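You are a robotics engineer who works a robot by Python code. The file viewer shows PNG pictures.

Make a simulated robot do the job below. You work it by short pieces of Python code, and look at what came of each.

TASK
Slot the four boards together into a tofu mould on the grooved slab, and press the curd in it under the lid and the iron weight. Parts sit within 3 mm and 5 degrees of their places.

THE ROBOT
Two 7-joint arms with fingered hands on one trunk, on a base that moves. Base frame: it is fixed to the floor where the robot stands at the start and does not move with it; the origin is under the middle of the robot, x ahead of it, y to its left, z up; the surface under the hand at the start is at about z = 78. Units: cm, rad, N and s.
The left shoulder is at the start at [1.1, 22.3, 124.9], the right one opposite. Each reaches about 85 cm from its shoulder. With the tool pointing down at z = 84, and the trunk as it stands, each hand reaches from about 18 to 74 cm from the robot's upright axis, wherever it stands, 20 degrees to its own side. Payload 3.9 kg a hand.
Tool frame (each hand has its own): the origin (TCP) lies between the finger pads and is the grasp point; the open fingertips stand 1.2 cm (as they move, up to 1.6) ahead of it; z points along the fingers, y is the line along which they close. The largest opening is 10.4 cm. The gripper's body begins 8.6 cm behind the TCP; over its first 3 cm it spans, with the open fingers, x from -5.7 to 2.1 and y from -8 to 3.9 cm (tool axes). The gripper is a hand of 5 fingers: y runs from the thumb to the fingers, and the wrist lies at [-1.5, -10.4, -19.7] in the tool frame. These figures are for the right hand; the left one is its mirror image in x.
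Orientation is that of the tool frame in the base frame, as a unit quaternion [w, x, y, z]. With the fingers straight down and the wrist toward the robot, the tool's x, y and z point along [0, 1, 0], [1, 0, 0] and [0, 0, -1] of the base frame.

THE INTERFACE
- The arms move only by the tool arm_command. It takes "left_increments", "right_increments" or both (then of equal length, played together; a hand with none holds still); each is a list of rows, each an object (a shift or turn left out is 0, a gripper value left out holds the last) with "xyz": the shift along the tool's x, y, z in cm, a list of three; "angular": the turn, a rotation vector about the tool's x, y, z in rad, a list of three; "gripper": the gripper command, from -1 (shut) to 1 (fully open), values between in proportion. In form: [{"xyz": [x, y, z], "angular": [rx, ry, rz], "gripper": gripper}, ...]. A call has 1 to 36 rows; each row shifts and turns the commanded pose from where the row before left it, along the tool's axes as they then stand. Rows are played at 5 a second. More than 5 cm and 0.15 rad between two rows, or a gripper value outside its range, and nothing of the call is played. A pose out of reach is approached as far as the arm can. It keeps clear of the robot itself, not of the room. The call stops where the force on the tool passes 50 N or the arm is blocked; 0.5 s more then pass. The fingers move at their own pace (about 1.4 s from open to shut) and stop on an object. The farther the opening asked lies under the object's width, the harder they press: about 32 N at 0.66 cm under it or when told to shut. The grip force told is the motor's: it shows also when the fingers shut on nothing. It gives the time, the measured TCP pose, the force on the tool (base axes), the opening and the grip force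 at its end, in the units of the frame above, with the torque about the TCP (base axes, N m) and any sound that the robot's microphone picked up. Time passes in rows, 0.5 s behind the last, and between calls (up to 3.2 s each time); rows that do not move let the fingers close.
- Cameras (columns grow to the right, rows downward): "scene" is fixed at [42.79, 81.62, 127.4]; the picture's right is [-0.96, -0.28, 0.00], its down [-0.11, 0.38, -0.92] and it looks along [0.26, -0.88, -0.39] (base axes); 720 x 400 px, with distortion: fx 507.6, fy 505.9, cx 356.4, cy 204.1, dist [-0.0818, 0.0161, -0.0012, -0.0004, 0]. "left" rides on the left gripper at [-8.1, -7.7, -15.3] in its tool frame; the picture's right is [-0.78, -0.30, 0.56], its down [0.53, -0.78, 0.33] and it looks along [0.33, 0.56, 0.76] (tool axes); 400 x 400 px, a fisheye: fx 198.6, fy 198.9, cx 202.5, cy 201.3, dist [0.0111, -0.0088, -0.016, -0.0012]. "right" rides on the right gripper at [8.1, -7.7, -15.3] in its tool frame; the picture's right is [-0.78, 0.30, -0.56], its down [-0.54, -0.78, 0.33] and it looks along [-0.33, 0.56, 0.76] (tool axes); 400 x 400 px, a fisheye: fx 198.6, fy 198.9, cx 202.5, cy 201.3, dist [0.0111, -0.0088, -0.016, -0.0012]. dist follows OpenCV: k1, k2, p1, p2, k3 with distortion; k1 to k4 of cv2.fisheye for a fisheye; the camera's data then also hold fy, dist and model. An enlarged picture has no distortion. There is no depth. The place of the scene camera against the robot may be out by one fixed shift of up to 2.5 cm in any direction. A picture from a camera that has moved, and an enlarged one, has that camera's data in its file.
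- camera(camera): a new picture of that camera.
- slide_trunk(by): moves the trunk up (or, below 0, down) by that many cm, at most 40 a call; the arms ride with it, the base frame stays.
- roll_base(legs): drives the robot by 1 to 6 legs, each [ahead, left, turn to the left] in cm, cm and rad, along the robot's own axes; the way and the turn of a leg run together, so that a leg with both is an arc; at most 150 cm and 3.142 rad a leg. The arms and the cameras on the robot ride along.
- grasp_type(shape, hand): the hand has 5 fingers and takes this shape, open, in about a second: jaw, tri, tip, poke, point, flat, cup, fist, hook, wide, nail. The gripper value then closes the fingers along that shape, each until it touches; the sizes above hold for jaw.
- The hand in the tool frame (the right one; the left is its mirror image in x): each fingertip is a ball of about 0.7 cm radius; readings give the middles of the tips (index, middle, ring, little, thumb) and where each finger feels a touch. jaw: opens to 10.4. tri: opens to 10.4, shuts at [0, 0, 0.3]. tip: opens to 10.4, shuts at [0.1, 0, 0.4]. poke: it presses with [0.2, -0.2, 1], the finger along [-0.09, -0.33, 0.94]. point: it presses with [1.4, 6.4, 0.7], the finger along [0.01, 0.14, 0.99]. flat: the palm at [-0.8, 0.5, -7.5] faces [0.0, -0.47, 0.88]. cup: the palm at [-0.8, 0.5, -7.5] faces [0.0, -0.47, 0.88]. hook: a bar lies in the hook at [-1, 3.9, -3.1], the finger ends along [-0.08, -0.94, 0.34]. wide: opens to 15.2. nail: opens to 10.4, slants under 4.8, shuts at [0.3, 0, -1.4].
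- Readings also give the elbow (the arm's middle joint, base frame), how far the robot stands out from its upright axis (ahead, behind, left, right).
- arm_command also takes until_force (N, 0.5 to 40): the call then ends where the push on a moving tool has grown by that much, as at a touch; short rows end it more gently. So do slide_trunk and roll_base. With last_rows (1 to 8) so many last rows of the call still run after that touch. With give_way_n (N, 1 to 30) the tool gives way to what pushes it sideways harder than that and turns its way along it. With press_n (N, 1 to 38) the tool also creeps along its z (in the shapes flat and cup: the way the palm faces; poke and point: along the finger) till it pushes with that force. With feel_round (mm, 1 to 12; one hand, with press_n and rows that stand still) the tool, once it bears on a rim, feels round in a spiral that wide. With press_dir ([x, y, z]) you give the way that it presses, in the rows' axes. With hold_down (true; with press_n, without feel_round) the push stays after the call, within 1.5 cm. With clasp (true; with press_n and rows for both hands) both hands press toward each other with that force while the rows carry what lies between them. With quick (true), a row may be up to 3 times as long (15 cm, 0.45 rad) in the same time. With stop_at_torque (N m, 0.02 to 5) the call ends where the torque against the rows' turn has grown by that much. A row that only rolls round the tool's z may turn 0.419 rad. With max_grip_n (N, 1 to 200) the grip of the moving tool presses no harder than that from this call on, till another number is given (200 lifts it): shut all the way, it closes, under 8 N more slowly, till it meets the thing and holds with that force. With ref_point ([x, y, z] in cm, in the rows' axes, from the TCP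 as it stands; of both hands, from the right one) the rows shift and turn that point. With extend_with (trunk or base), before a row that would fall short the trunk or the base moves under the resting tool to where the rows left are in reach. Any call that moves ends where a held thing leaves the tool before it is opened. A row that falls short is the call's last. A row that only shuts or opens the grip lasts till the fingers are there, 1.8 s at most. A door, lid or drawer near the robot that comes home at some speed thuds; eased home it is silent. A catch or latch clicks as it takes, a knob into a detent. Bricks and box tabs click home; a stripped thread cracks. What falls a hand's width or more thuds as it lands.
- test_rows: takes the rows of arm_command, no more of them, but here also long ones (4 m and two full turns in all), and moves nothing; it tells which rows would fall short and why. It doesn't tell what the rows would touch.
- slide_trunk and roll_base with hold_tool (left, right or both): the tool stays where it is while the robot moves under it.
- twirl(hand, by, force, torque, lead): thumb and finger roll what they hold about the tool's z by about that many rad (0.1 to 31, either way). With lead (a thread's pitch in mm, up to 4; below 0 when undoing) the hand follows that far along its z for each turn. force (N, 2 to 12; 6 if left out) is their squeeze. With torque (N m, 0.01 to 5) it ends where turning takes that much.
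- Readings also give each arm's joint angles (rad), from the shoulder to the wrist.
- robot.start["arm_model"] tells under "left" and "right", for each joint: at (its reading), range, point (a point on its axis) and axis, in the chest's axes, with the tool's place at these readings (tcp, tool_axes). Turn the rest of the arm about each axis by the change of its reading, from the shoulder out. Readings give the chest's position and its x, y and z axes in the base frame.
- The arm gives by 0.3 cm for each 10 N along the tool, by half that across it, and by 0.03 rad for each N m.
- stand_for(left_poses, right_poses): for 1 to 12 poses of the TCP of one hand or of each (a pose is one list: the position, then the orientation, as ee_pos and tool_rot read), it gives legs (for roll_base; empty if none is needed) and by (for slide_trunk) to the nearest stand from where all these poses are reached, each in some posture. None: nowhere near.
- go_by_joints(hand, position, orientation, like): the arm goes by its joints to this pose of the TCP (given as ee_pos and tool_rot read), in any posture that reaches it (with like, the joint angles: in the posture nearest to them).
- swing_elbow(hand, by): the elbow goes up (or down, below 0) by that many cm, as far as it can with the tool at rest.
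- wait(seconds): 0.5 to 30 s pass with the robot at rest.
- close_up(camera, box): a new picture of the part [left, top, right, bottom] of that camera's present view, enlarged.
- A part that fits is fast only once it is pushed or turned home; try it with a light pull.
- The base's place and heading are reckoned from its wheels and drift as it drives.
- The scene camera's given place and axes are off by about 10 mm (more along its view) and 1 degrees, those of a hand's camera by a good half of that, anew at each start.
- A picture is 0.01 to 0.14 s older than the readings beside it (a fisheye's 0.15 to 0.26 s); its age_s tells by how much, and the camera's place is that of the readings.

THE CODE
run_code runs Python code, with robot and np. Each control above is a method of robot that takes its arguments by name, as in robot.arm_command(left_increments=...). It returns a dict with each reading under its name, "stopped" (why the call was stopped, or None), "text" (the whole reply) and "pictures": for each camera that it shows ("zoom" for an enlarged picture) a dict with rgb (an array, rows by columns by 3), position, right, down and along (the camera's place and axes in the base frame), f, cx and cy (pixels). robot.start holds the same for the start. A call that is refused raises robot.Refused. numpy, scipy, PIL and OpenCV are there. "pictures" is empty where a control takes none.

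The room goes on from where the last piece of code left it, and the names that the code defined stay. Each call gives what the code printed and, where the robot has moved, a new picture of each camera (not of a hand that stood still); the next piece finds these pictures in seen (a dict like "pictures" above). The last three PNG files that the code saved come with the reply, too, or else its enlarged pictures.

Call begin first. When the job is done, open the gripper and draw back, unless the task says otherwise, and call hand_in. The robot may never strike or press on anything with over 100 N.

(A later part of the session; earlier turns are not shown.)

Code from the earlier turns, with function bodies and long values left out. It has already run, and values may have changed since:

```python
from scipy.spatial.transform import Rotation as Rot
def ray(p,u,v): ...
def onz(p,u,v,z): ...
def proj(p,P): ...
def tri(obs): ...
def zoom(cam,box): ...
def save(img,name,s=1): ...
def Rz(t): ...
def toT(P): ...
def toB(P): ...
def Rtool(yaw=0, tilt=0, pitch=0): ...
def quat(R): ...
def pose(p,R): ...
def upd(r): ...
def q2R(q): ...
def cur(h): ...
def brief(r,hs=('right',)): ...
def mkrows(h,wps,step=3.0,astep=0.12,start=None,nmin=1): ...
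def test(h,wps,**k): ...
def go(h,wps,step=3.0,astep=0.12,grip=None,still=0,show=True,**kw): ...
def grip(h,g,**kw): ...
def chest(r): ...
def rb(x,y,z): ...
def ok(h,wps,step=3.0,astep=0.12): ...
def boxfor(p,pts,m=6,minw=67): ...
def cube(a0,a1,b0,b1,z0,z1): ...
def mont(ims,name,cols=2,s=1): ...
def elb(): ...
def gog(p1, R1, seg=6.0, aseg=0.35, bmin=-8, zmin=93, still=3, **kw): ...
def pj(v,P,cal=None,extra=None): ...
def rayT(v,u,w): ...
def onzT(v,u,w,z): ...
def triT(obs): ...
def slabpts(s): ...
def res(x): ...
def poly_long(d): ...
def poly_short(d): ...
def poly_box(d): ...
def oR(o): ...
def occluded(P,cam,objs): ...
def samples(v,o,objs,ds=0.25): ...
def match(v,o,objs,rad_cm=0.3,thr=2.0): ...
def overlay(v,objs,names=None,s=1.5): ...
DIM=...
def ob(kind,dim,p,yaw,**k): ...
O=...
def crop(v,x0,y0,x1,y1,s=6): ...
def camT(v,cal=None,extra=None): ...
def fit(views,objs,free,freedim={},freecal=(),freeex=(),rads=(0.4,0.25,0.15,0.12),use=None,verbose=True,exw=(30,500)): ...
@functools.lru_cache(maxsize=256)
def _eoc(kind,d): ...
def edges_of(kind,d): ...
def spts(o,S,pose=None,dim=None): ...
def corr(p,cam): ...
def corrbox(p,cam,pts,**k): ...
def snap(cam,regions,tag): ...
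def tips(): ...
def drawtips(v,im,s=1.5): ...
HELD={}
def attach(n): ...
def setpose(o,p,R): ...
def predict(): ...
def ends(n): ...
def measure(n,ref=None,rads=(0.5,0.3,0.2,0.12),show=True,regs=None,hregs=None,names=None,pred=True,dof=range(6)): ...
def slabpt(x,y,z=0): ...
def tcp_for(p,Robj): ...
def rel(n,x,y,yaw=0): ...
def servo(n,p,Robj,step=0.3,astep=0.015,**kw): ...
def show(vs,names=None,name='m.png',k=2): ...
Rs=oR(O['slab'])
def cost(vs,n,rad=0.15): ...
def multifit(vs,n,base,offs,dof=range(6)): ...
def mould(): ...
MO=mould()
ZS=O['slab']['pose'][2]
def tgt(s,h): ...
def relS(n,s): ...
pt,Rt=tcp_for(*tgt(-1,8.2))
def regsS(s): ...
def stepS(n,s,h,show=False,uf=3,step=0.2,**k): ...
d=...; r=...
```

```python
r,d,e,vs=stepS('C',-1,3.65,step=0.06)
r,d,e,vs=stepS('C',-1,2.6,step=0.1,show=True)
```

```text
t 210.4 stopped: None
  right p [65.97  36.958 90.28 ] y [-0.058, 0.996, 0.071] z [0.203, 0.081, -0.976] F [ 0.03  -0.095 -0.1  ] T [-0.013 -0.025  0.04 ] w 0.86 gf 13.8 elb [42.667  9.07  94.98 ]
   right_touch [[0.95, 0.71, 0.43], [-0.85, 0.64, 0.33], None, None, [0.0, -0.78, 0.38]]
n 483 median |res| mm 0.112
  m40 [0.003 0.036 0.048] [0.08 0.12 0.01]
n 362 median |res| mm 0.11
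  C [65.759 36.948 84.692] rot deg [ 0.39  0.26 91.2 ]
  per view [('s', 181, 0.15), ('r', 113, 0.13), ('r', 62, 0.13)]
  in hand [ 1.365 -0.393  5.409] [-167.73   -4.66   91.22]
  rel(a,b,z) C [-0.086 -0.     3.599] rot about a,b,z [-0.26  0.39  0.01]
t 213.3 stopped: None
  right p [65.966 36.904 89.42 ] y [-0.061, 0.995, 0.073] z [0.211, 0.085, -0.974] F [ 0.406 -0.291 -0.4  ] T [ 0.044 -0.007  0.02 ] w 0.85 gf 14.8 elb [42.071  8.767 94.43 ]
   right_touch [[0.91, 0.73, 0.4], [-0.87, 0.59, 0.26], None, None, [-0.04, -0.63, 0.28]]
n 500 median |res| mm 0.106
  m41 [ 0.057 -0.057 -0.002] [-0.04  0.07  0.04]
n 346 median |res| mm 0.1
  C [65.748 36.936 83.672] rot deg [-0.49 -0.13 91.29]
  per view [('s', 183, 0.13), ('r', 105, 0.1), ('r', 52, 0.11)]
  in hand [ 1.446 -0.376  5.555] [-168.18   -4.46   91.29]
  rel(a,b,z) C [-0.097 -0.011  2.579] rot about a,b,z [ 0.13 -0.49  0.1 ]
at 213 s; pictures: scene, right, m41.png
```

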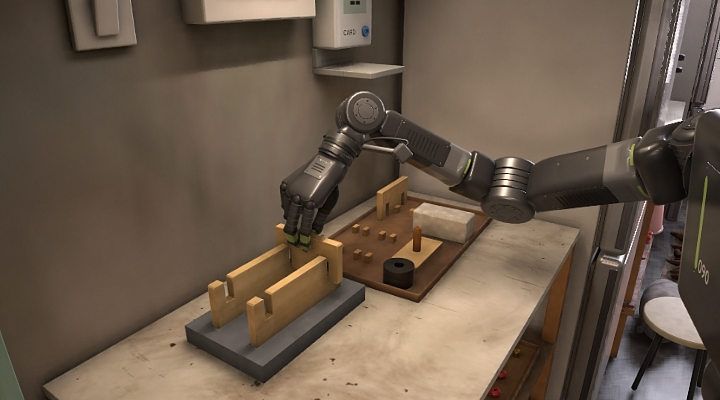

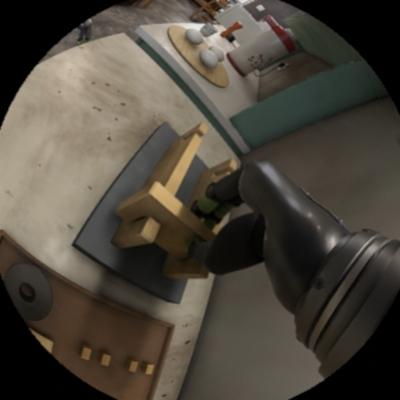

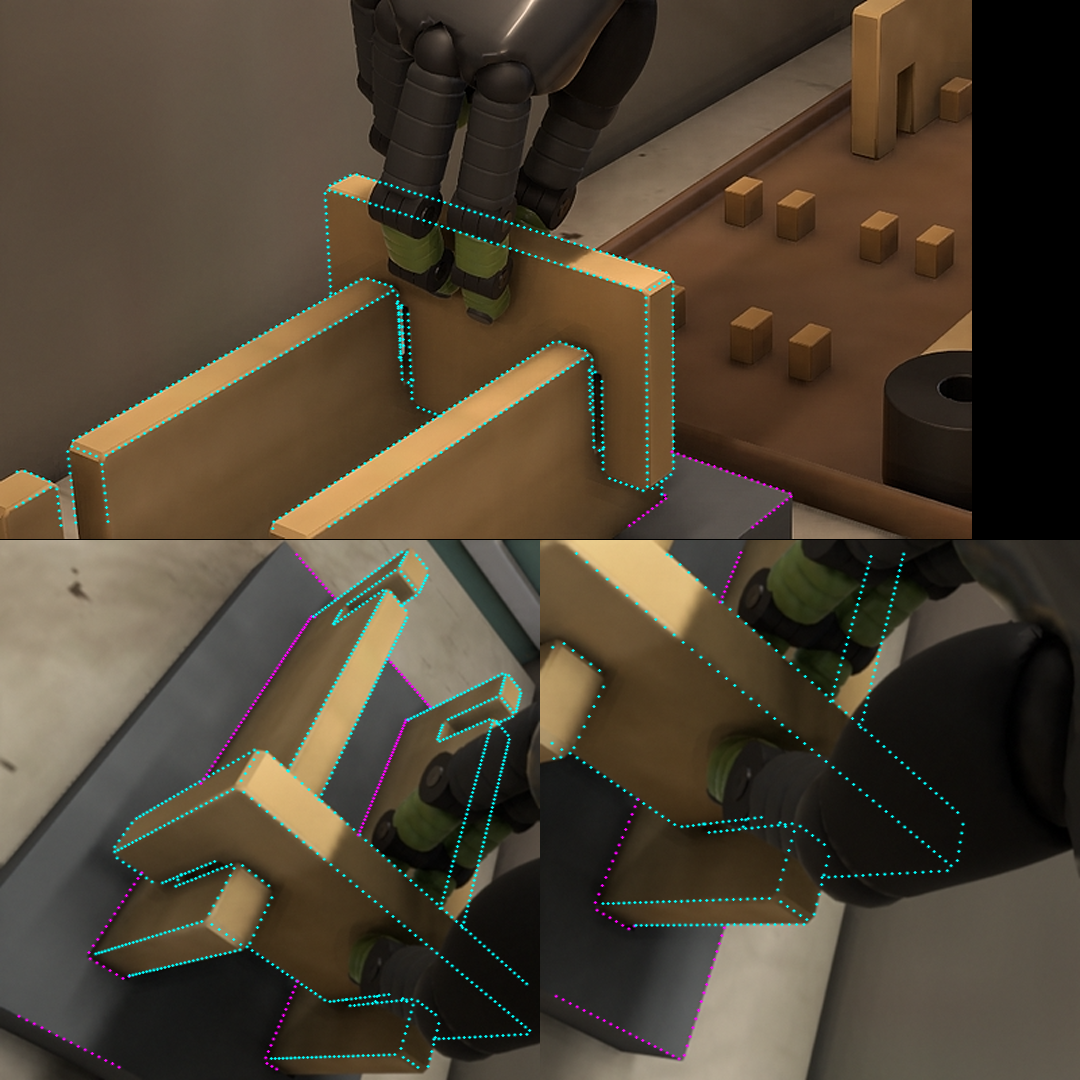

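```python
r,d,e,vs=stepS('C',-1,1.0,step=0.15,uf=4)
if not r['stopped']: r,d,e,vs=stepS('C',-1,-0.35,step=0.1,uf=4,show=True)
```

```text
t 216.3 stopped: None
  right p [65.992 36.986 87.98 ] y [-0.052, 0.997, 0.065] z [0.203, 0.074, -0.976] F [ 0.346 -0.101 -1.   ] T [-0.032  0.001 -0.02 ] w 0.71 gf 14.0 elb [41.745  8.769 94.36 ]
   right_touch [[0.91, 0.75, 0.32], [-0.89, 0.63, 0.32], None, None, [0.02, -0.74, 0.31]]
n 547 median |res| mm 0.092
  m42 [-0.027  0.04  -0.054] [0.22 0.03 0.24]
n 288 median |res| mm 0.077
  C [65.883 36.929 82.145] rot deg [ 0.07  0.34 90.26]
  per view [('s', 151, 0.09), ('r', 95, 0.1), ('r', 36, 0.08)]
  in hand [ 1.311 -0.431  5.671] [-168.18   -4.54   91.83]
  rel(a,b,z) C [ 0.037 -0.021  1.052] rot about a,b,z [-0.34  0.06 -0.93]
t 220.1 stopped: stopped in row 16 (right hand): the force on the tool changed by as much as was asked; the commanded pose now lies on the row's line, as far along as the tool got
  right p [66.008 36.97  86.8  ] y [-0.071, 0.995, 0.069] z [0.203, 0.082, -0.976] F [-2.153 -0.155  0.3  ] T [-0.022  0.004 -0.02 ] w 0.8 gf 14.1 elb [41.53   8.387 93.6  ]
   right_touch [[0.89, 0.71, 0.39], [-0.95, 0.61, 0.3], None, None, [-0.08, -0.58, 0.28]]
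n 572 median |res| mm 0.126
  m43 [-0.013  0.194 -0.149] [ 0.16 -0.29  0.16]
n 278 median |res| mm 0.08
  C [65.914 36.924 81.074] rot deg [-0.01  0.32 91.22]
  per view [('s', 139, 0.11), ('r', 95, 0.09), ('r', 38, 0.08)]
  in hand [ 1.284 -0.436  5.565] [-168.16   -4.79   91.89]
  rel(a,b,z) C [ 0.068 -0.027 -0.019] rot about a,b,z [-0.32 -0.01  0.03]
at 220 s; pictures: scene, right, m43.png
```

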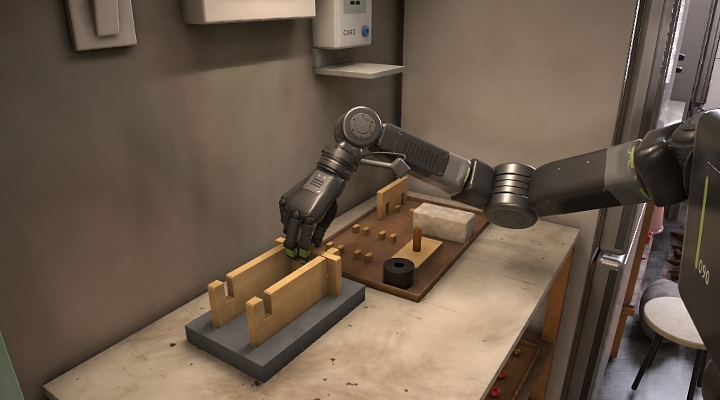

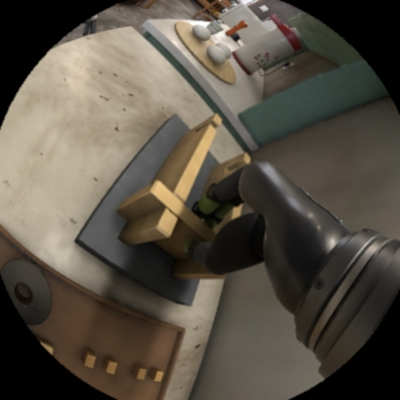

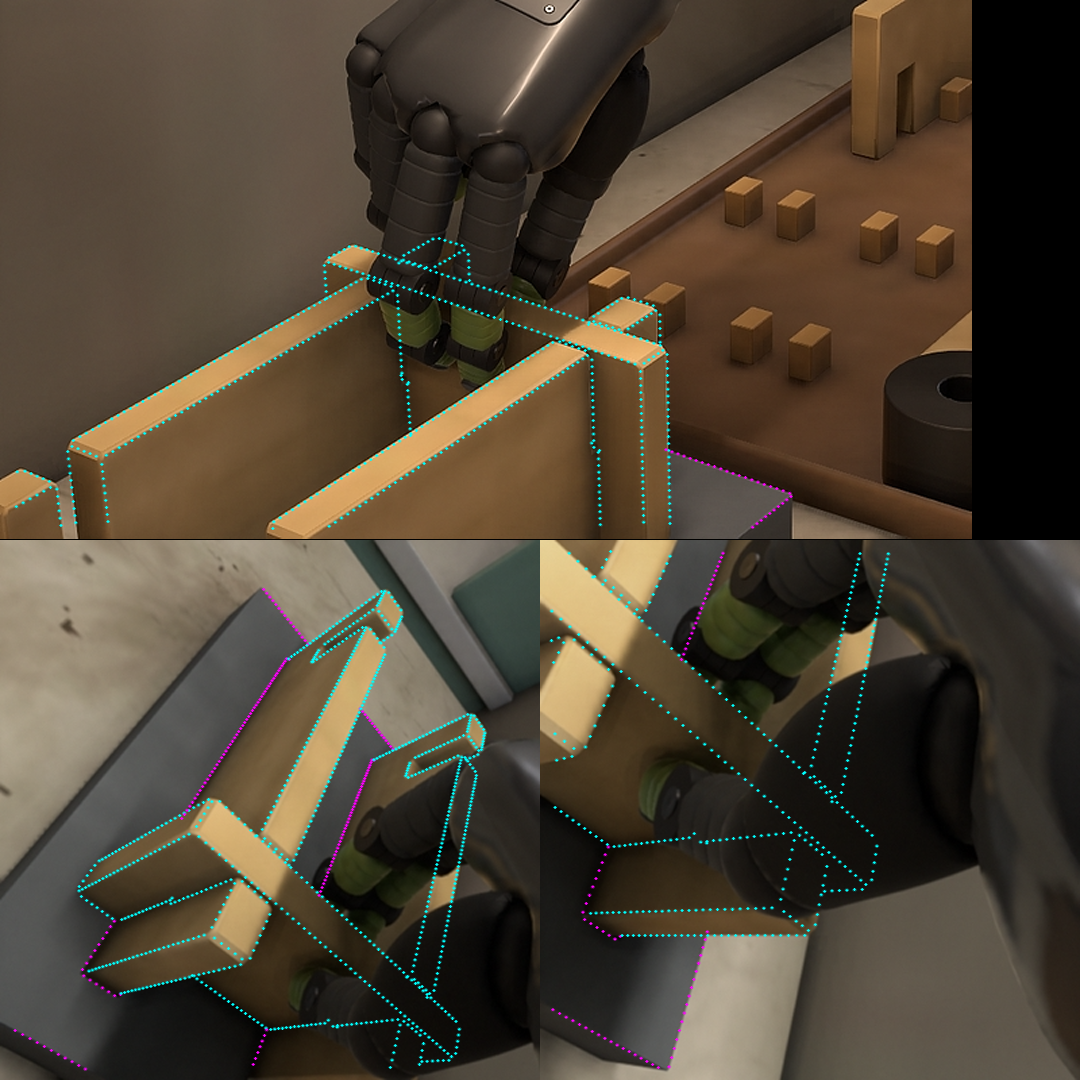

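```python
r=grip('right',-0.65); r=grip('right',-0.4); HELD.clear()
p,R=cur('right')
r=go('right',[(p+[0,0,5],R)],step=0.7,still=2,until_force=4)
assert not r['stopped']
pD=O['D']['pose'][:3].copy(); yD=np.degrees(O['D']['pose'][5])
gog([65,28,93],Rtool(50,-10),bmin=-11) and gog([66,18,91],Rtool(yD,-10),bmin=-11) and gog([69,3,89],Rtool(yD,-10),bmin=-11) and gog([pD[0],pD[1],88.3],Rtool(yD,-10),bmin=-11,step=1.5)
r=go('right',[([pD[0],pD[1],84.3],Rtool(yD,-10))],step=0.5,until_force=4,still=2)
p,o=snap('scene',[cube(70,77,-8,0,82,90)],'t'); p2,o2=snap('right',[cube(70,77,-8,2,83,86)],'t')
mont([np.hstack([drawtips(v,overlay(v,O,['D']))[:598] for v in o+o2])],'m.png',1)
```

```text
t 222.0 stopped: None
  right p [66.084 36.962 86.74 ] y [-0.073, 0.995, 0.069] z [0.205, 0.083, -0.975] F [-0.125  0.065 -0.2  ] T [-0.022  0.035  0.02 ] w 1.73 gf 0.0 elb [41.53   8.387 93.6  ]
t 223.1 stopped: None
  right p [66.084 36.962 86.74 ] y [-0.073, 0.995, 0.069] z [0.205, 0.083, -0.975] F [-0.638 -0.306  0.7  ] T [ 0.013 -0.007  0.02 ] w 2.88 gf 0.2 elb [41.53   8.387 93.6  ]
t 225.7 stopped: None
  right p [66.121 36.911 91.66 ] y [-0.073, 0.995, 0.069] z [0.205, 0.083, -0.975] F [-0.853  0.046 -0.1  ] T [0.013 0.025 0.02 ] w 2.88 gf 0.1 elb [43.097  9.038 95.9  ]
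t 229.2 stopped: None
  right p [64.813 28.09  92.92 ] y [0.644, 0.765, -0.0] z [0.132, -0.112, -0.985] F [-0.963  1.059 -0.2  ] T [ 0.007  0.044 -0.02 ] w 2.88 gf 0.1 elb [40.462  2.629 94.89 ]
t 233.3 stopped: None
  right p [66.014 18.161 91.04 ] y [0.998, 0.068, 0.002] z [0.014, -0.174, -0.985] F [-0.07  -0.442  0.5  ] T [0. 0. 0.] w 2.88 gf 0.0 elb [38.746 -0.009 94.17 ]
t 236.2 stopped: None
  right p [68.709  3.063 89.18 ] y [0.998, 0.063, -0.003] z [0.008, -0.172, -0.985] F [-0.387 -0.436 -0.1  ] T [0.029 0.009 0.03 ] w 2.88 gf 0.0 elb [33.401 -8.132 96.56 ]
t 238.7 stopped: None
  right p [73.956 -3.304 88.41 ] y [0.998, 0.063, 0.008] z [0.019, -0.17, -0.985] F [ 0.537 -0.04   0.1  ] T [-0.007 -0.013  0.01 ] w 2.88 gf 0.1 elb [35.474 -6.692 97.06 ]
t 241.9 stopped: None
  right p [73.609 -3.466 84.16 ] y [0.998, 0.063, 0.0] z [0.012, -0.177, -0.984] F [0.196 0.376 0.4  ] T [ 0.016 -0.016  0.05 ] w 2.88 gf 0.1 elb [34.084 -6.638 95.66 ]
at 242 s; pictures: scene, right, m.png
```

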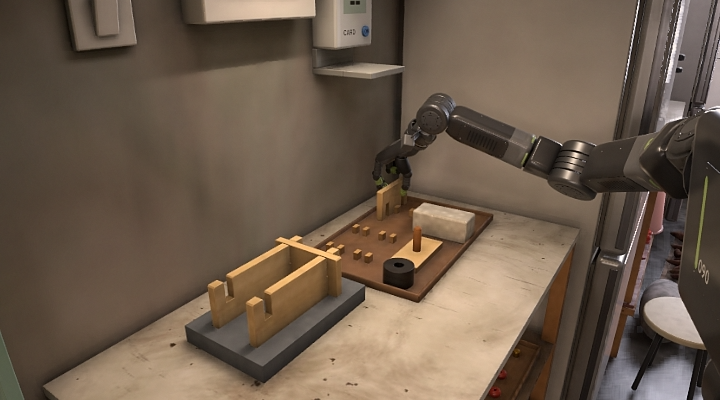

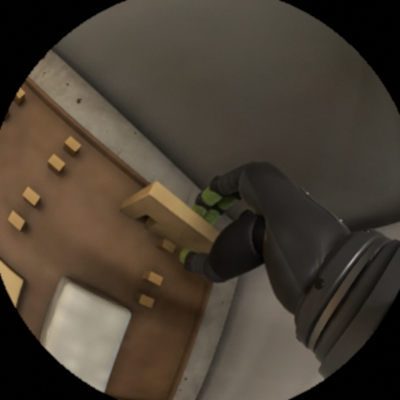

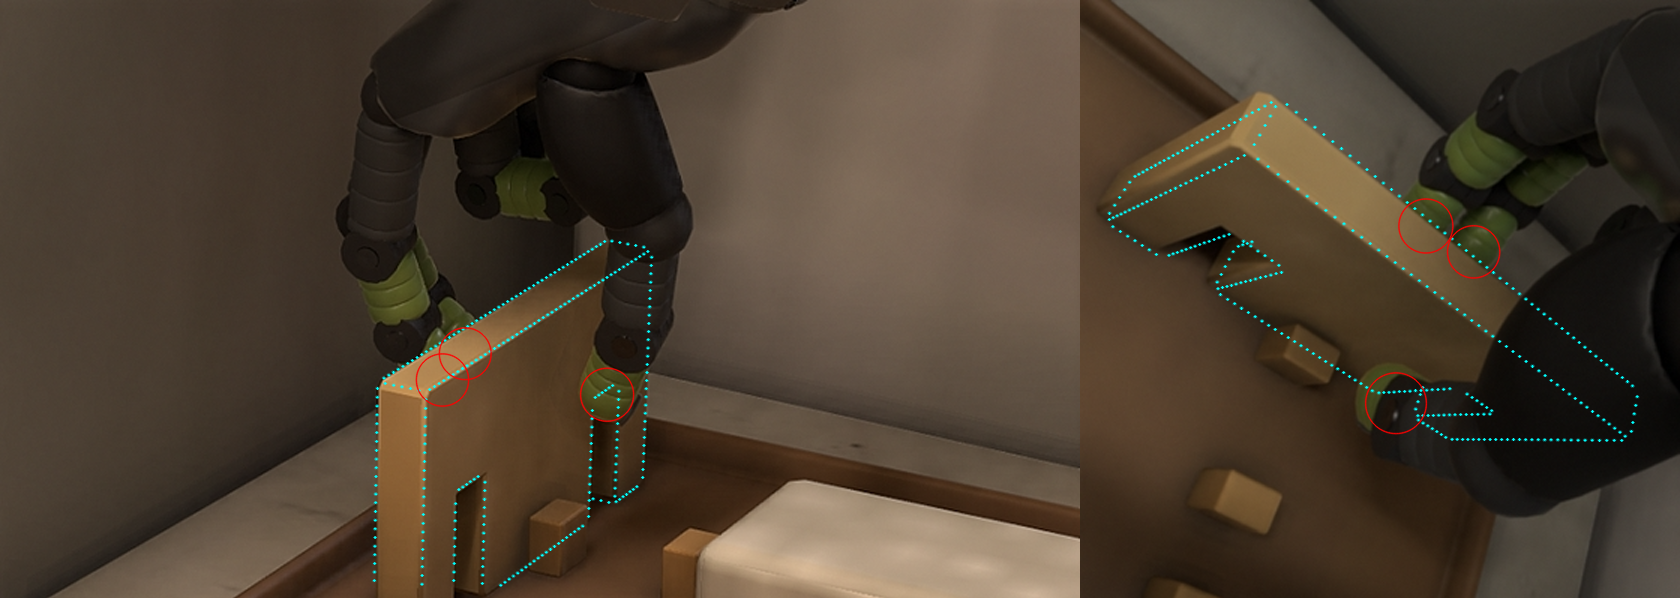

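```python
p,R=cur('right')
r=go('right',[(p+[0.12,0.1,0],R)],step=0.08,still=2)
r=grip('right',-0.65); r=grip('right',-1,max_grip_n=12)
assert r['right_grip_width']>0.3 and r['right_grip_force']>8
attach('D'); p,R=cur('right')
r=go('right',[(p+[0,0,4.0],R)],step=0.6,still=3,until_force=6)
assert not r['stopped']
pt,Rt=tcp_for(*tgt(1,8.4)); print(pt)
gog([68.5,4,89],R,step=1.5,bmin=-11) and gog([66.5,16,89.5],R,step=1.5,bmin=-11) and gog([64,22,95.3],Rtool(10,-10),step=1.5,bmin=-11) and gog([65,30,95.8],Rtool(65,-10),step=1.5,astep=0.08,bmin=-11) and gog(pt+[0,-6,0.5],Rt,step=1.5,astep=0.08) and gog(pt,Rt,step=1.5,astep=0.08)
r=upd(robot.wait(seconds=1.0)); print(r['right_fingertips'])
vs=measure('D',ref=['slab','A','B','C'],**regsS(1)); relS('D',1)
```

```text
t 242.7 stopped: None
  right p [73.803 -3.216 84.24 ] y [0.998, 0.063, 0.0] z [0.012, -0.177, -0.984] F [ 0.687 -0.517  0.3  ] T [0.007 0.013 0.02 ] w 2.88 gf 0.0 elb [34.138 -6.579 95.43 ]
t 243.7 stopped: None
  right p [73.803 -3.216 84.23 ] y [0.998, 0.063, 0.0] z [0.012, -0.177, -0.984] F [-0.191 -0.06   0.7  ] T [-0.006  0.019  0.02 ] w 1.7 gf 0.0 elb [34.138 -6.579 95.43 ]
t 245.2 stopped: None
  right p [73.822 -3.21  84.2  ] y [0.998, 0.063, 0.0] z [0.012, -0.177, -0.984] F [ 0.221 -0.035  0.4  ] T [ 0.003 -0.01   0.02 ] w 0.87 gf 11.8 elb [34.138 -6.579 95.43 ]
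   right_touch [[0.89, 0.56, 0.48], [-0.86, 0.56, 0.4], None, None, [-0.01, -0.8, 0.17]]
t 247.8 stopped: None
  right p [73.655 -3.346 88.04 ] y [0.998, 0.063, 0.0] z [0.012, -0.177, -0.984] F [0.698 0.115 0.6  ] T [-0.01  -0.003  0.01 ] w 0.88 gf 12.2 elb [35.045 -6.66  97.24 ]
   right_touch [[0.82, 0.51, 0.48], [-0.94, 0.58, 0.44], None, None, [0.03, -0.81, 0.26]]
[65.325 51.423 94.973]
t 250.3 stopped: None
  right p [68.544  3.619 88.98 ] y [0.998, 0.062, -0.011] z [-0.0, -0.176, -0.984] F [-0.949  0.015 -1.1  ] T [-0.003  0.01   0.   ] w 0.87 gf 12.5 elb [33.796 -7.589 96.04 ]
   right_touch [[0.82, 0.72, 0.52], [-0.91, 0.6, 0.46], None, None, [-0.01, -0.81, 0.28]]
t 254.4 stopped: None
  right p [66.445 16.095 89.46 ] y [0.998, 0.062, 0.002] z [0.013, -0.168, -0.986] F [ 0.853 -0.046 -0.4  ] T [-0.004 -0.022  0.02 ] w 0.75 gf 12.2 elb [37.515 -1.593 94.01 ]
   right_touch [[0.86, 0.49, 0.47], [-0.84, 0.61, 0.39], None, None, [0.07, -0.77, 0.34]]
t 256.7 stopped: None
  right p [64.11  22.038 95.32 ] y [0.985, 0.174, 0.001] z [0.032, -0.171, -0.985] F [-0.085  0.602 -0.9  ] T [ 0.017  0.047 -0.01 ] w 0.74 gf 12.2 elb [40.69   2.072 95.82 ]
   right_touch [[0.92, 0.62, 0.49], [-0.79, 0.62, 0.45], None, None, [0.1, -0.8, 0.32]]
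t 260.6 stopped: None
  right p [65.015 29.81  95.7  ] y [0.43, 0.903, -0.0] z [0.157, -0.075, -0.985] F [-0.06   0.191 -0.5  ] T [-0.026 -0.019 -0.03 ] w 0.82 gf 12.0 elb [41.874  4.437 96.54 ]
   right_touch [[0.92, 0.48, 0.41], [-0.85, 0.54, 0.39], None, None, [0.07, -0.93, 0.3]]
t 265.5 stopped: None
  right p [65.339 45.609 95.44 ] y [-0.02, 1.0, 0.006] z [0.18, 0.009, -0.984] F [ 0.387  0.436 -0.5  ] T [-0.001 -0.032 -0.01 ] w 0.82 gf 12.2 elb [ 44.786  16.784 100.02 ]
   right_touch [[0.92, 0.51, 0.43], [-0.91, 0.49, 0.49], None, None, [0.04, -0.88, 0.25]]
t 267.0 stopped: None
  right p [65.271 51.312 95.11 ] y [-0.021, 1.0, 0.001] z [0.179, 0.005, -0.984] F [-0.376  0.196 -0.5  ] T [-0.035 -0.022 -0.02 ] w 0.82 gf 11.4 elb [ 44.711  21.144 101.11 ]
   right_touch [[0.83, 0.46, 0.43], [-0.92, 0.47, 0.37], None, None, [0.09, -0.84, 0.33]]
[[0.9, 0.93, 0.38], [-0.73, 1.03, 0.39], [-2.52, -0.36, -6.5], [-3.67, -0.62, -7.07], [0.17, -1.41, 0.4]]
n 274 median |res| mm 0.077
  m44 [ 0.082  0.104 -0.001] [ 0.24 -0.21  0.22]
n 457 median |res| mm 0.135
  D [65.166 51.346 89.663] rot deg [-0.23 -1.34 92.98]
  per view [('s', 237, 0.24), ('r', 131, 0.13), ('r', 83, 0.12)]
  in hand [1.073 0.028 5.321] [-169.92    1.55   88.5 ]
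  rel(a,b,z) D [-0.345 -0.068  8.57 ] rot about a,b,z [ 1.34 -0.22  1.79]
at 268 s; pictures: scene, right, m44.png
```

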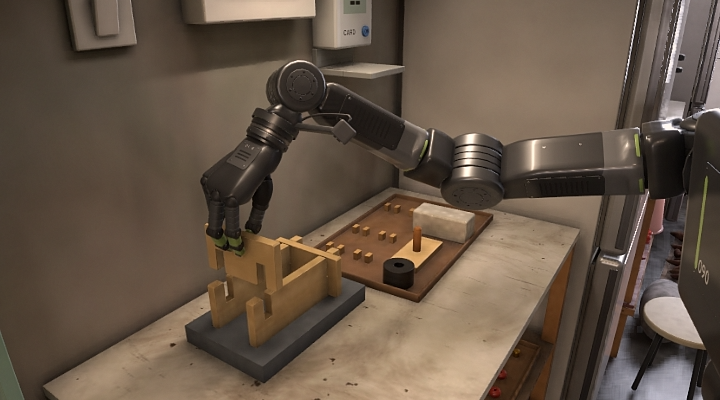

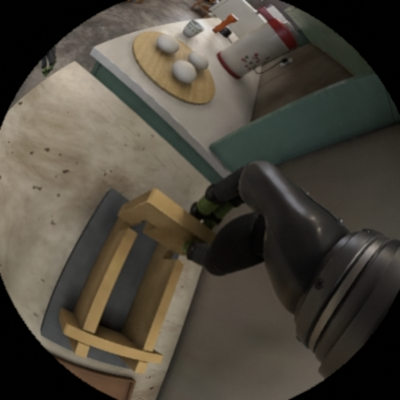

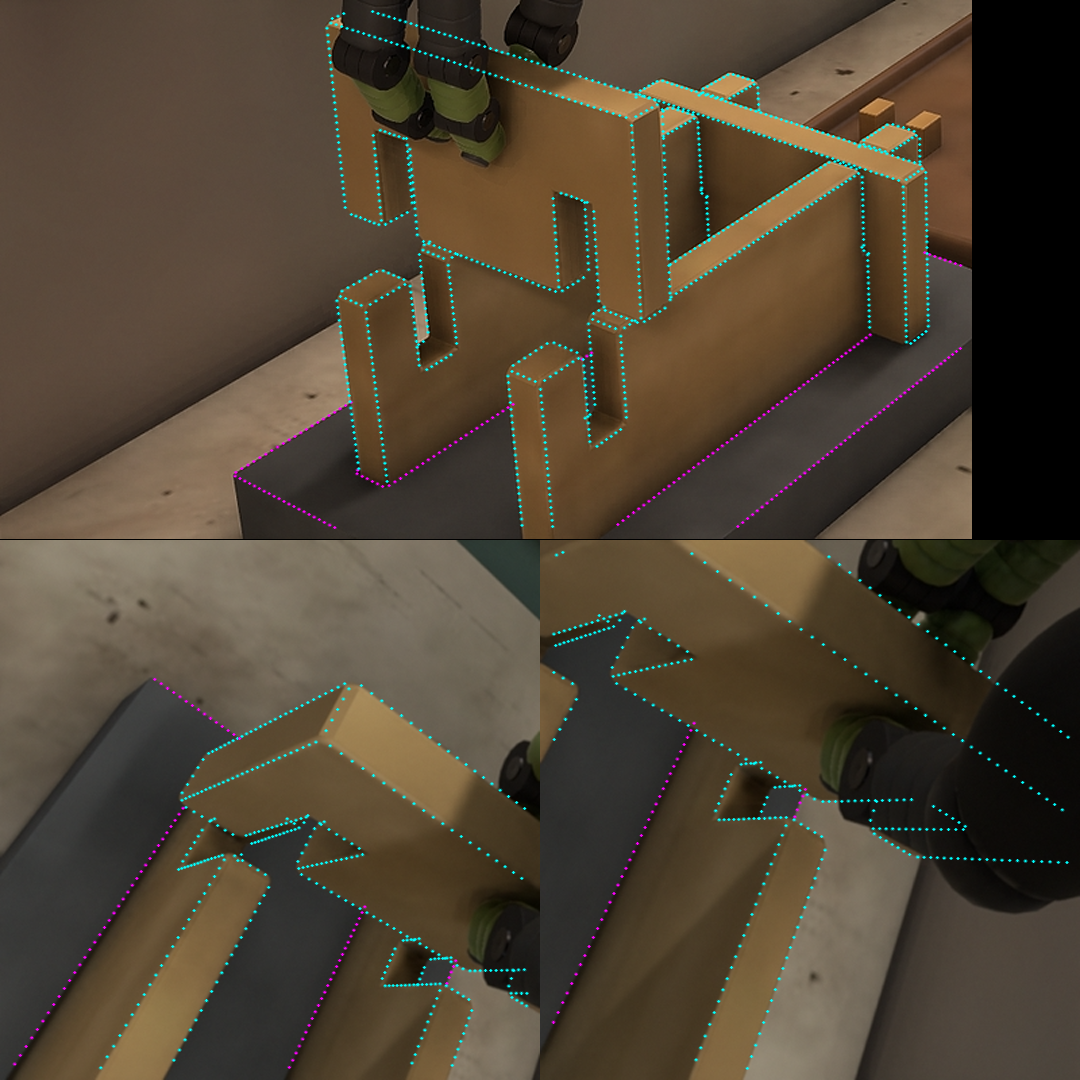

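```python
def regsS(s):
    y=s*7.24
    sc=[[slabpt(x,y+dy,z) for x in(-7,7) for dy in(-2,2) for z in(3,14)]]
    hd=[[slabpt(x,y+dy,z) for x in(-7,-1) for dy in(-4.5,2.5) for z in(2,13)],[slabpt(x,y+dy,z) for x in(-1,7) for dy in(-5.5,2.5) for z in(2,11)]]
    return dict(regs=sc,hregs=hd)
r,d,e,vs=stepS('D',1,7.8)
r,d,e,vs=stepS('D',1,7.2,step=0.12)
if abs(d[0])>0.12: r,d,e,vs=stepS('D',1,7.15,step=0.06)
if abs(d[0])<0.15 or abs(d[1])<0.1:
    r,d,e,vs=stepS('D',1,5.5)
    if not r['stopped']: r,d,e,vs=stepS('D',1,3.8)
show(vs,['D','A','B','slab'],k=1)
```

```text
t 270.1 stopped: None
  right p [65.445 51.524 94.25 ] y [0.007, 1.0, -0.028] z [0.172, -0.028, -0.985] F [ 0.401 -0.607 -0.7  ] T [0.001 0.032 0.   ] w 0.77 gf 11.8 elb [ 44.47   21.644 100.88 ]
   right_touch [[0.94, 0.5, 0.37], [-0.84, 0.62, 0.44], None, None, [-0.01, -0.9, 0.26]]
n 421 median |res| mm 0.09
  m45 [-0.021  0.072 -0.14 ] [ 0.26 -0.06  0.14]
n 462 median |res| mm 0.149
  D [65.267 51.312 88.908] rot deg [ 0.93  0.86 92.6 ]
  per view [('s', 240, 0.19), ('r', 125, 0.16), ('r', 91, 0.23)]
  in hand [ 1.093 -0.067  5.236] [-169.27    1.23   87.15]
  rel(a,b,z) D [-0.245 -0.105  7.815] rot about a,b,z [-0.86  0.93  1.39]
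t 272.1 stopped: None
  right p [65.573 51.586 93.67 ] y [0.035, 0.999, -0.008] z [0.187, -0.015, -0.982] F [-0.778  0.803 -0.4  ] T [0.029 0.009 0.   ] w 0.69 gf 12.0 elb [ 44.605  21.183 100.2  ]
   right_touch [[0.84, 0.6, 0.44], [-0.76, 0.6, 0.44], None, None, [0.13, -0.75, 0.27]]
n 396 median |res| mm 0.074
  m46 [-0.087  0.093 -0.131] [0.05 0.01 0.19]
n 492 median |res| mm 0.171
  D [65.742 51.536 88.221] rot deg [-1.2  -0.41 88.51]
  per view [('s', 226, 0.24), ('r', 139, 0.22), ('r', 121, 0.21)]
  in hand [0.853 0.001 5.385] [-170.41    0.97   89.69]
  rel(a,b,z) D [0.234 0.11  7.128] rot about a,b,z [ 0.41 -1.2  -2.69]
t 274.1 stopped: None
  right p [65.515 51.536 93.72 ] y [-0.012, 1.0, -0.017] z [0.172, -0.015, -0.985] F [-0.186  0.256 -0.5  ] T [-0.023 -0.028  0.01 ] w 0.67 gf 12.0 elb [ 44.401  21.727 100.81 ]
   right_touch [[0.94, 0.55, 0.46], [-0.82, 0.6, 0.42], None, None, [0.15, -0.77, 0.29]]
n 362 median |res| mm 0.064
  m47 [ 0.008  0.007 -0.068] [ 0.03 -0.07  0.17]
n 495 median |res| mm 0.154
  D [65.482 51.488 88.33 ] rot deg [ 0.12  0.31 91.99]
  per view [('s', 238, 0.19), ('r', 141, 0.19), ('r', 110, 0.17)]
  in hand [0.958 0.045 5.304] [-170.02    0.88   88.83]
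  rel(a,b,z) D [-0.026  0.068  7.237] rot about a,b,z [-0.31  0.12  0.79]
t 276.7 stopped: None
  right p [65.588 51.37  92.15 ] y [-0.004, 1.0, -0.011] z [0.165, -0.01, -0.986] F [-0.291 -0.406 -0.3  ] T [ 0.035 -0.01   0.01 ] w 0.67 gf 12.5 elb [44.255 21.094 99.69 ]
   right_touch [[0.91, 0.49, 0.48], [-0.73, 0.63, 0.41], None, None, [0.12, -0.8, 0.31]]
n 305 median |res| mm 0.067
  m48 [-0.008  0.089 -0.139] [-0.01  0.01  0.13]
n 444 median |res| mm 0.145
  D [65.473 51.266 86.632] rot deg [ 0.19  0.25 91.71]
  per view [('s', 211, 0.16), ('r', 114, 0.2), ('r', 113, 0.23)]
  in hand [ 1.025 -0.042  5.424] [-170.33    0.64   88.62]
  rel(a,b,z) D [-0.04  -0.154  5.539] rot about a,b,z [-0.25  0.19  0.52]
t 279.3 stopped: None
  right p [65.63  51.604 90.31 ] y [0.006, 1.0, -0.005] z [0.172, -0.006, -0.985] F [-1.039  0.302 -1.1  ] T [-0.01  -0.003 -0.01 ] w 0.67 gf 12.2 elb [44.068 21.056 98.71 ]
   right_touch [[0.95, 0.45, 0.45], [-0.82, 0.54, 0.4], None, None, [0.06, -0.8, 0.24]]
n 257 median |res| mm 0.078
  m49 [-0.098 -0.127 -0.145] [-0.03  0.    0.11]
n 400 median |res| mm 0.131
  D [65.625 51.226 84.612] rot deg [ 0.15 -0.23 90.9 ]
  per view [('s', 175, 0.29), ('r', 117, 0.13), ('r', 102, 0.15)]
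  in hand [ 0.985 -0.348  5.614] [-169.94    0.73   88.89]
  rel(a,b,z) D [ 0.111 -0.197  3.519] rot about a,b,z [ 0.23  0.15 -0.29]
at 279 s; pictures: scene, right, m.png
```

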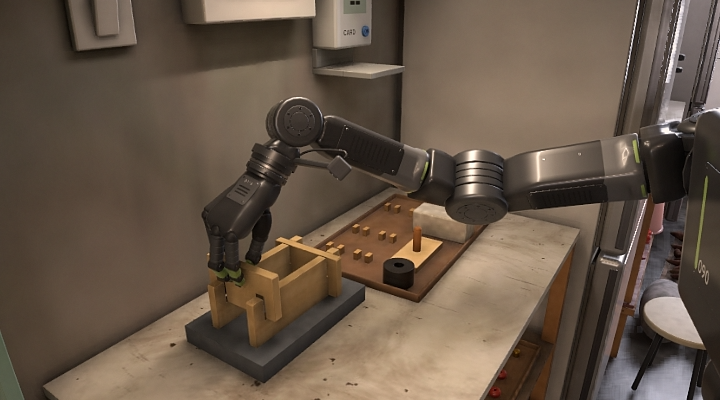

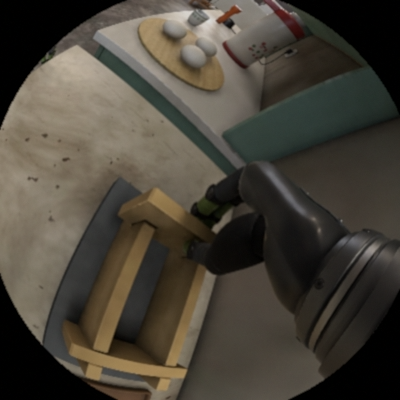

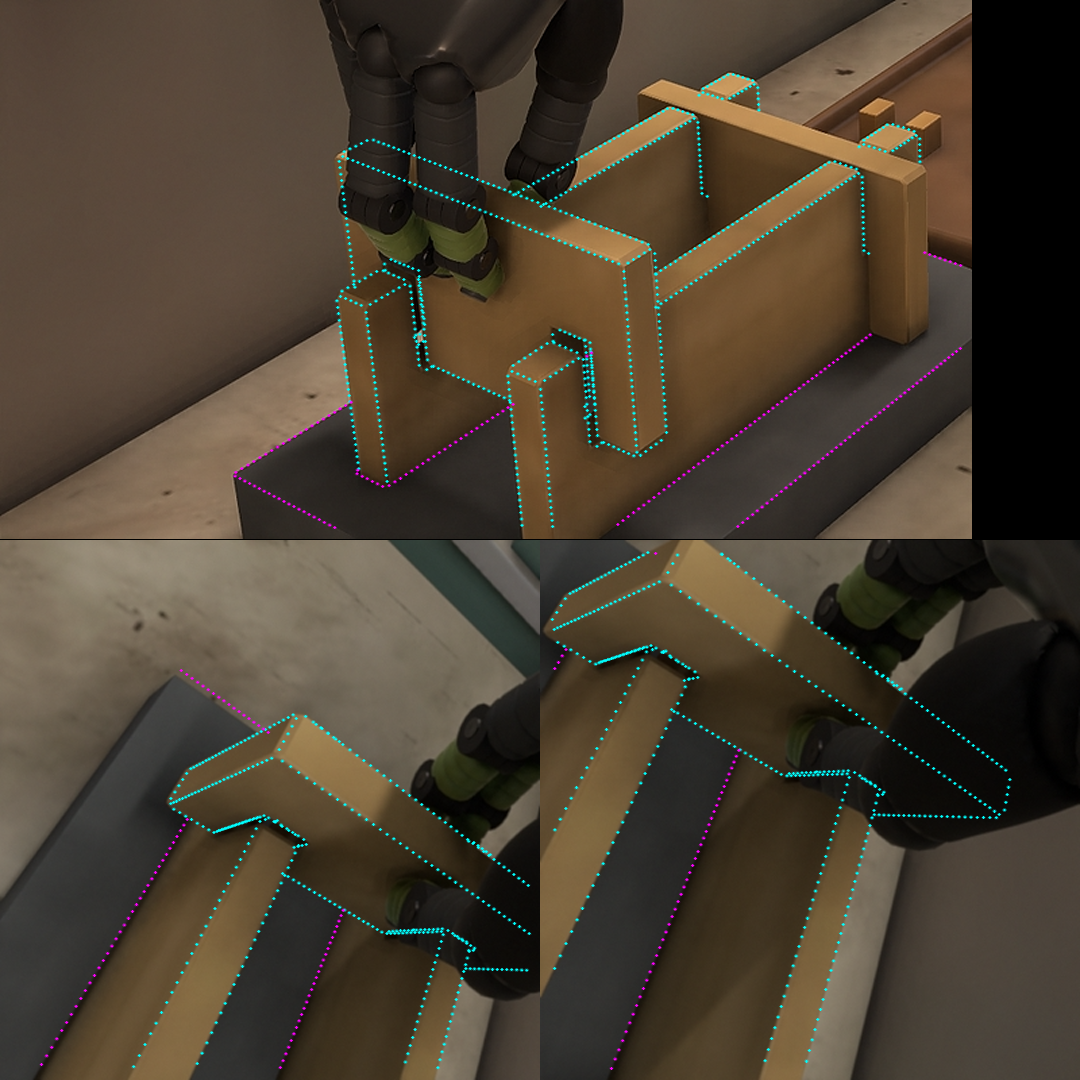

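```python
def regsS(s):
    y=s*7.24
    sc=[[slabpt(x,y+dy,z) for x in(-7,7) for dy in(-2,2) for z in(3,12)]]
    hd=[[slabpt(x,y+dy,z) for x in(-8,-1) for dy in(-3,5) for z in(0,11)],[slabpt(x,y+dy,z) for x in(-1,7) for dy in(-5.5,2.5) for z in(2,11)],[slabpt(x,-7.24+dy,z) for x in(-6,3) for dy in(-1,2) for z in(2,7)]]
    return dict(regs=sc,hregs=hd)
def stepS(n,s,h,show=False,uf=3,step=0.2,**k):
    r=servo(n,*tgt(s,h),step=step,astep=0.01,until_force=uf,**k)
    vs=measure(n,ref=['slab','A','B','C'],show=show,**regsS(s)); d,e=relS(n,s); return r,d,e,vs
HELD['t']=np.array([1.0,0.0,5.4])
vs=measure('D',ref=['slab','A','B','C'],**regsS(1)); relS('D',1)
```

```text
n 556 median |res| mm 0.141
  m50 [-0.094  0.083 -0.193] [-0.15 -0.09  0.25]
n 413 median |res| mm 0.092
  D [65.54  51.365 84.697] rot deg [ 0.55 -0.15 91.32]
  per view [('s', 189, 0.11), ('r', 129, 0.11), ('r', 89, 0.1)]
  in hand [ 1.055 -0.209  5.515] [-169.54    0.73   88.46]
  rel(a,b,z) D [ 0.029 -0.056  3.604] rot about a,b,z [0.15 0.55 0.13]
at 279 s; pictures: m50.png
```

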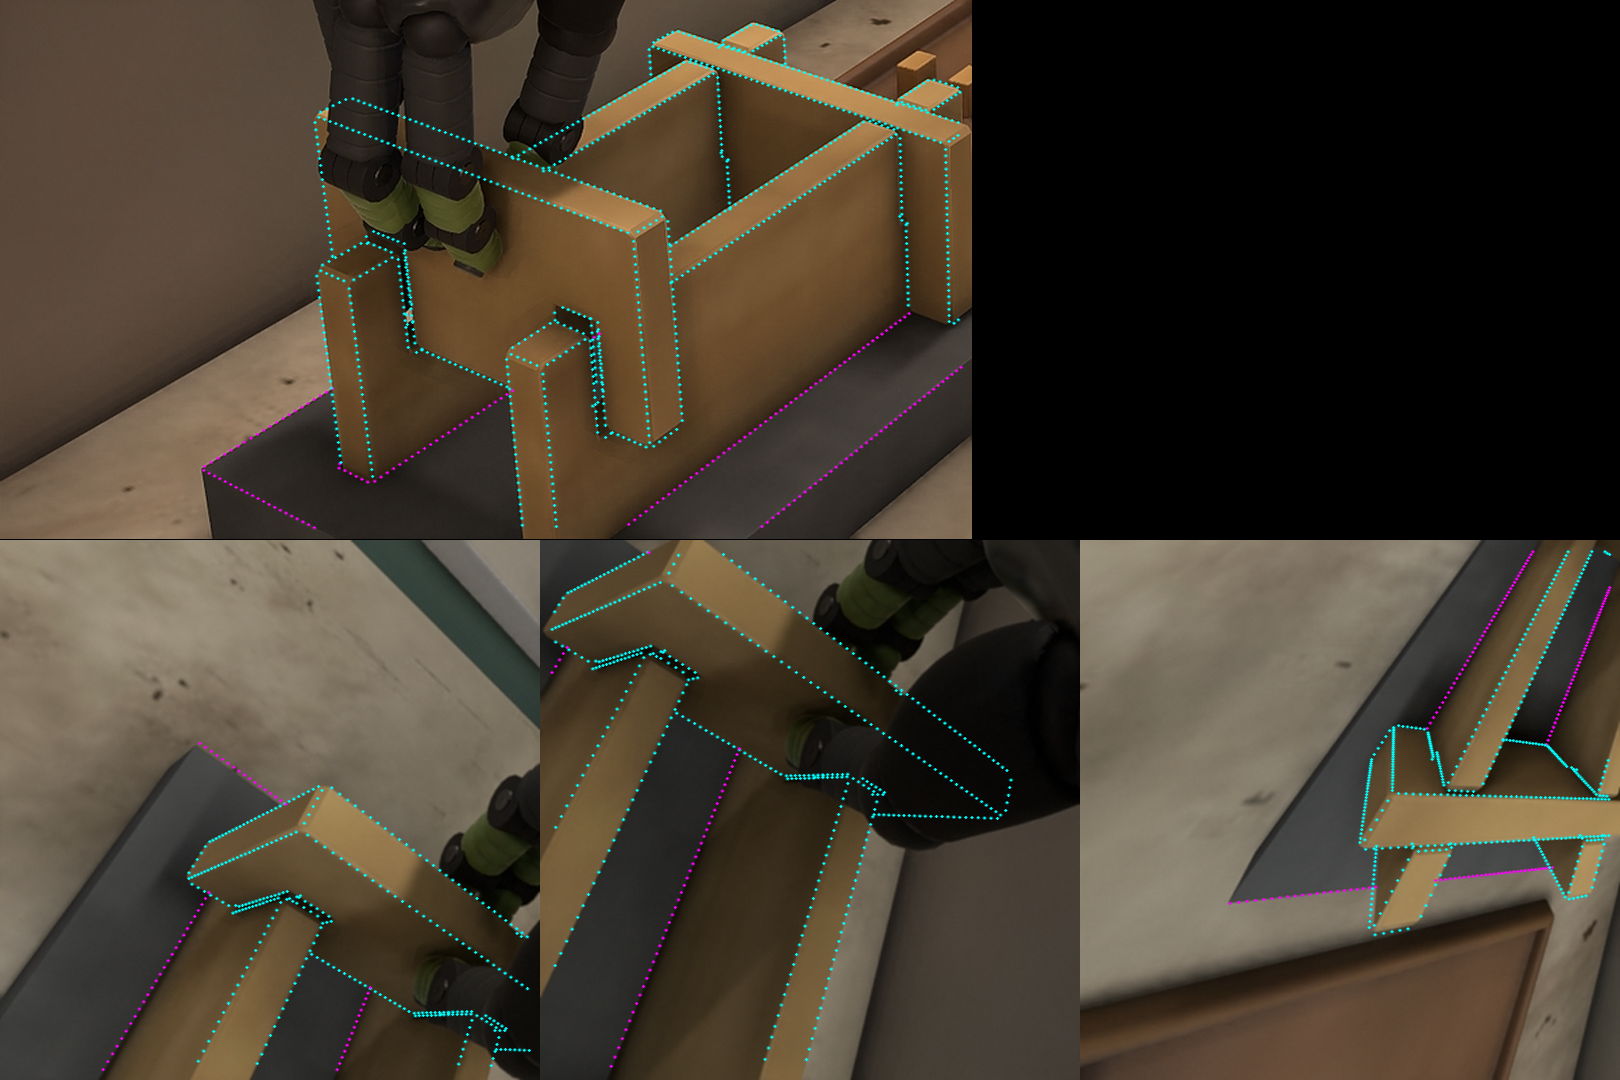

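```python
r,d,e,vs=stepS('D',1,2.6,step=0.1)
if not r['stopped'] and d[2]<3.0:
    r,d,e,vs=stepS('D',1,1.0,step=0.15,uf=4)
    if not r['stopped']: r,d,e,vs=stepS('D',1,-0.35,step=0.1,uf=4)
show(vs,['D','A','B','C','slab'],k=1)
```

```text
t 282.3 stopped: None
  right p [65.573 51.617 89.29 ] y [0.007, 1.0, -0.002] z [0.178, -0.003, -0.984] F [-0.151 -1.516 -0.2  ] T [-0.029 -0.009 -0.01 ] w 0.59 gf 11.8 elb [43.678 20.629 98.   ]
   right_touch [[0.89, 0.53, 0.44], [-0.8, 0.61, 0.45], None, None, [0.15, -0.79, 0.28]]
n 546 median |res| mm 0.106
  m51 [ 0.065  0.041 -0.059] [-0.04 -0.03  0.05]
n 351 median |res| mm 0.101
  D [65.504 51.438 83.835] rot deg [ 0.43  0.17 91.17]
  per view [('s', 170, 0.11), ('r', 100, 0.13), ('r', 75, 0.13)]
  in hand [ 1.037 -0.168  5.357] [-169.34    0.24   88.43]
  rel(a,b,z) D [-0.006  0.017  2.742] rot about a,b,z [-0.17  0.43 -0.02]
t 285.7 stopped: None
  right p [65.437 51.616 87.66 ] y [0.006, 1.0, -0.007] z [0.188, -0.008, -0.982] F [0.136 0.567 0.1  ] T [-0.054 -0.028  0.03 ] w 0.6 gf 12.1 elb [43.276 20.576 96.82 ]
   right_touch [[0.89, 0.51, 0.51], [-0.85, 0.62, 0.47], None, None, [0.1, -0.81, 0.34]]
n 670 median |res| mm 0.105
  m52 [-0.021  0.038  0.092] [ 0.48 -0.2   0.13]
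n 344 median |res| mm 0.128
  D [65.501 51.531 82.1  ] rot deg [-0.47 -0.3  91.23]
  per view [('s', 171, 0.18), ('r', 107, 0.14), ('r', 60, 0.12)]
  in hand [ 0.984 -0.048  5.473] [-169.63    0.97   88.6 ]
  rel(a,b,z) D [-0.007  0.11   1.007] rot about a,b,z [ 0.3  -0.47  0.04]
t 289.1 stopped: stopped in row 14 (right hand): the force on the tool changed by as much as was asked; the commanded pose now lies on the row's line, as far along as the tool got
  right p [65.557 51.602 86.54 ] y [0.004, 1.0, -0.007] z [0.19, -0.007, -0.982] F [-0.161 -0.156  1.4  ] T [-0.01  -0.003  0.01 ] w 0.77 gf 12.7 elb [43.29  20.496 96.33 ]
   right_touch [[0.87, 0.53, 0.31], [-0.89, 0.6, 0.39], None, None, [-0.02, -0.8, 0.35]]
n 719 median |res| mm 0.122
  m53 [ 0.005 -0.004  0.075] [ 0.33 -0.44  0.26]
n 303 median |res| mm 0.115
  D [65.613 51.505 81.058] rot deg [-0.38 -0.33 90.71]
  per view [('s', 135, 0.15), ('r', 90, 0.13), ('r', 63, 0.12), ('r', 9, 0.09)]
  in hand [ 0.989 -0.06   5.393] [-169.42    0.88   89.23]
  rel(a,b,z) D [ 0.105  0.082 -0.035] rot about a,b,z [ 0.33 -0.38 -0.48]
at 289 s; pictures: scene, right, m.png
```

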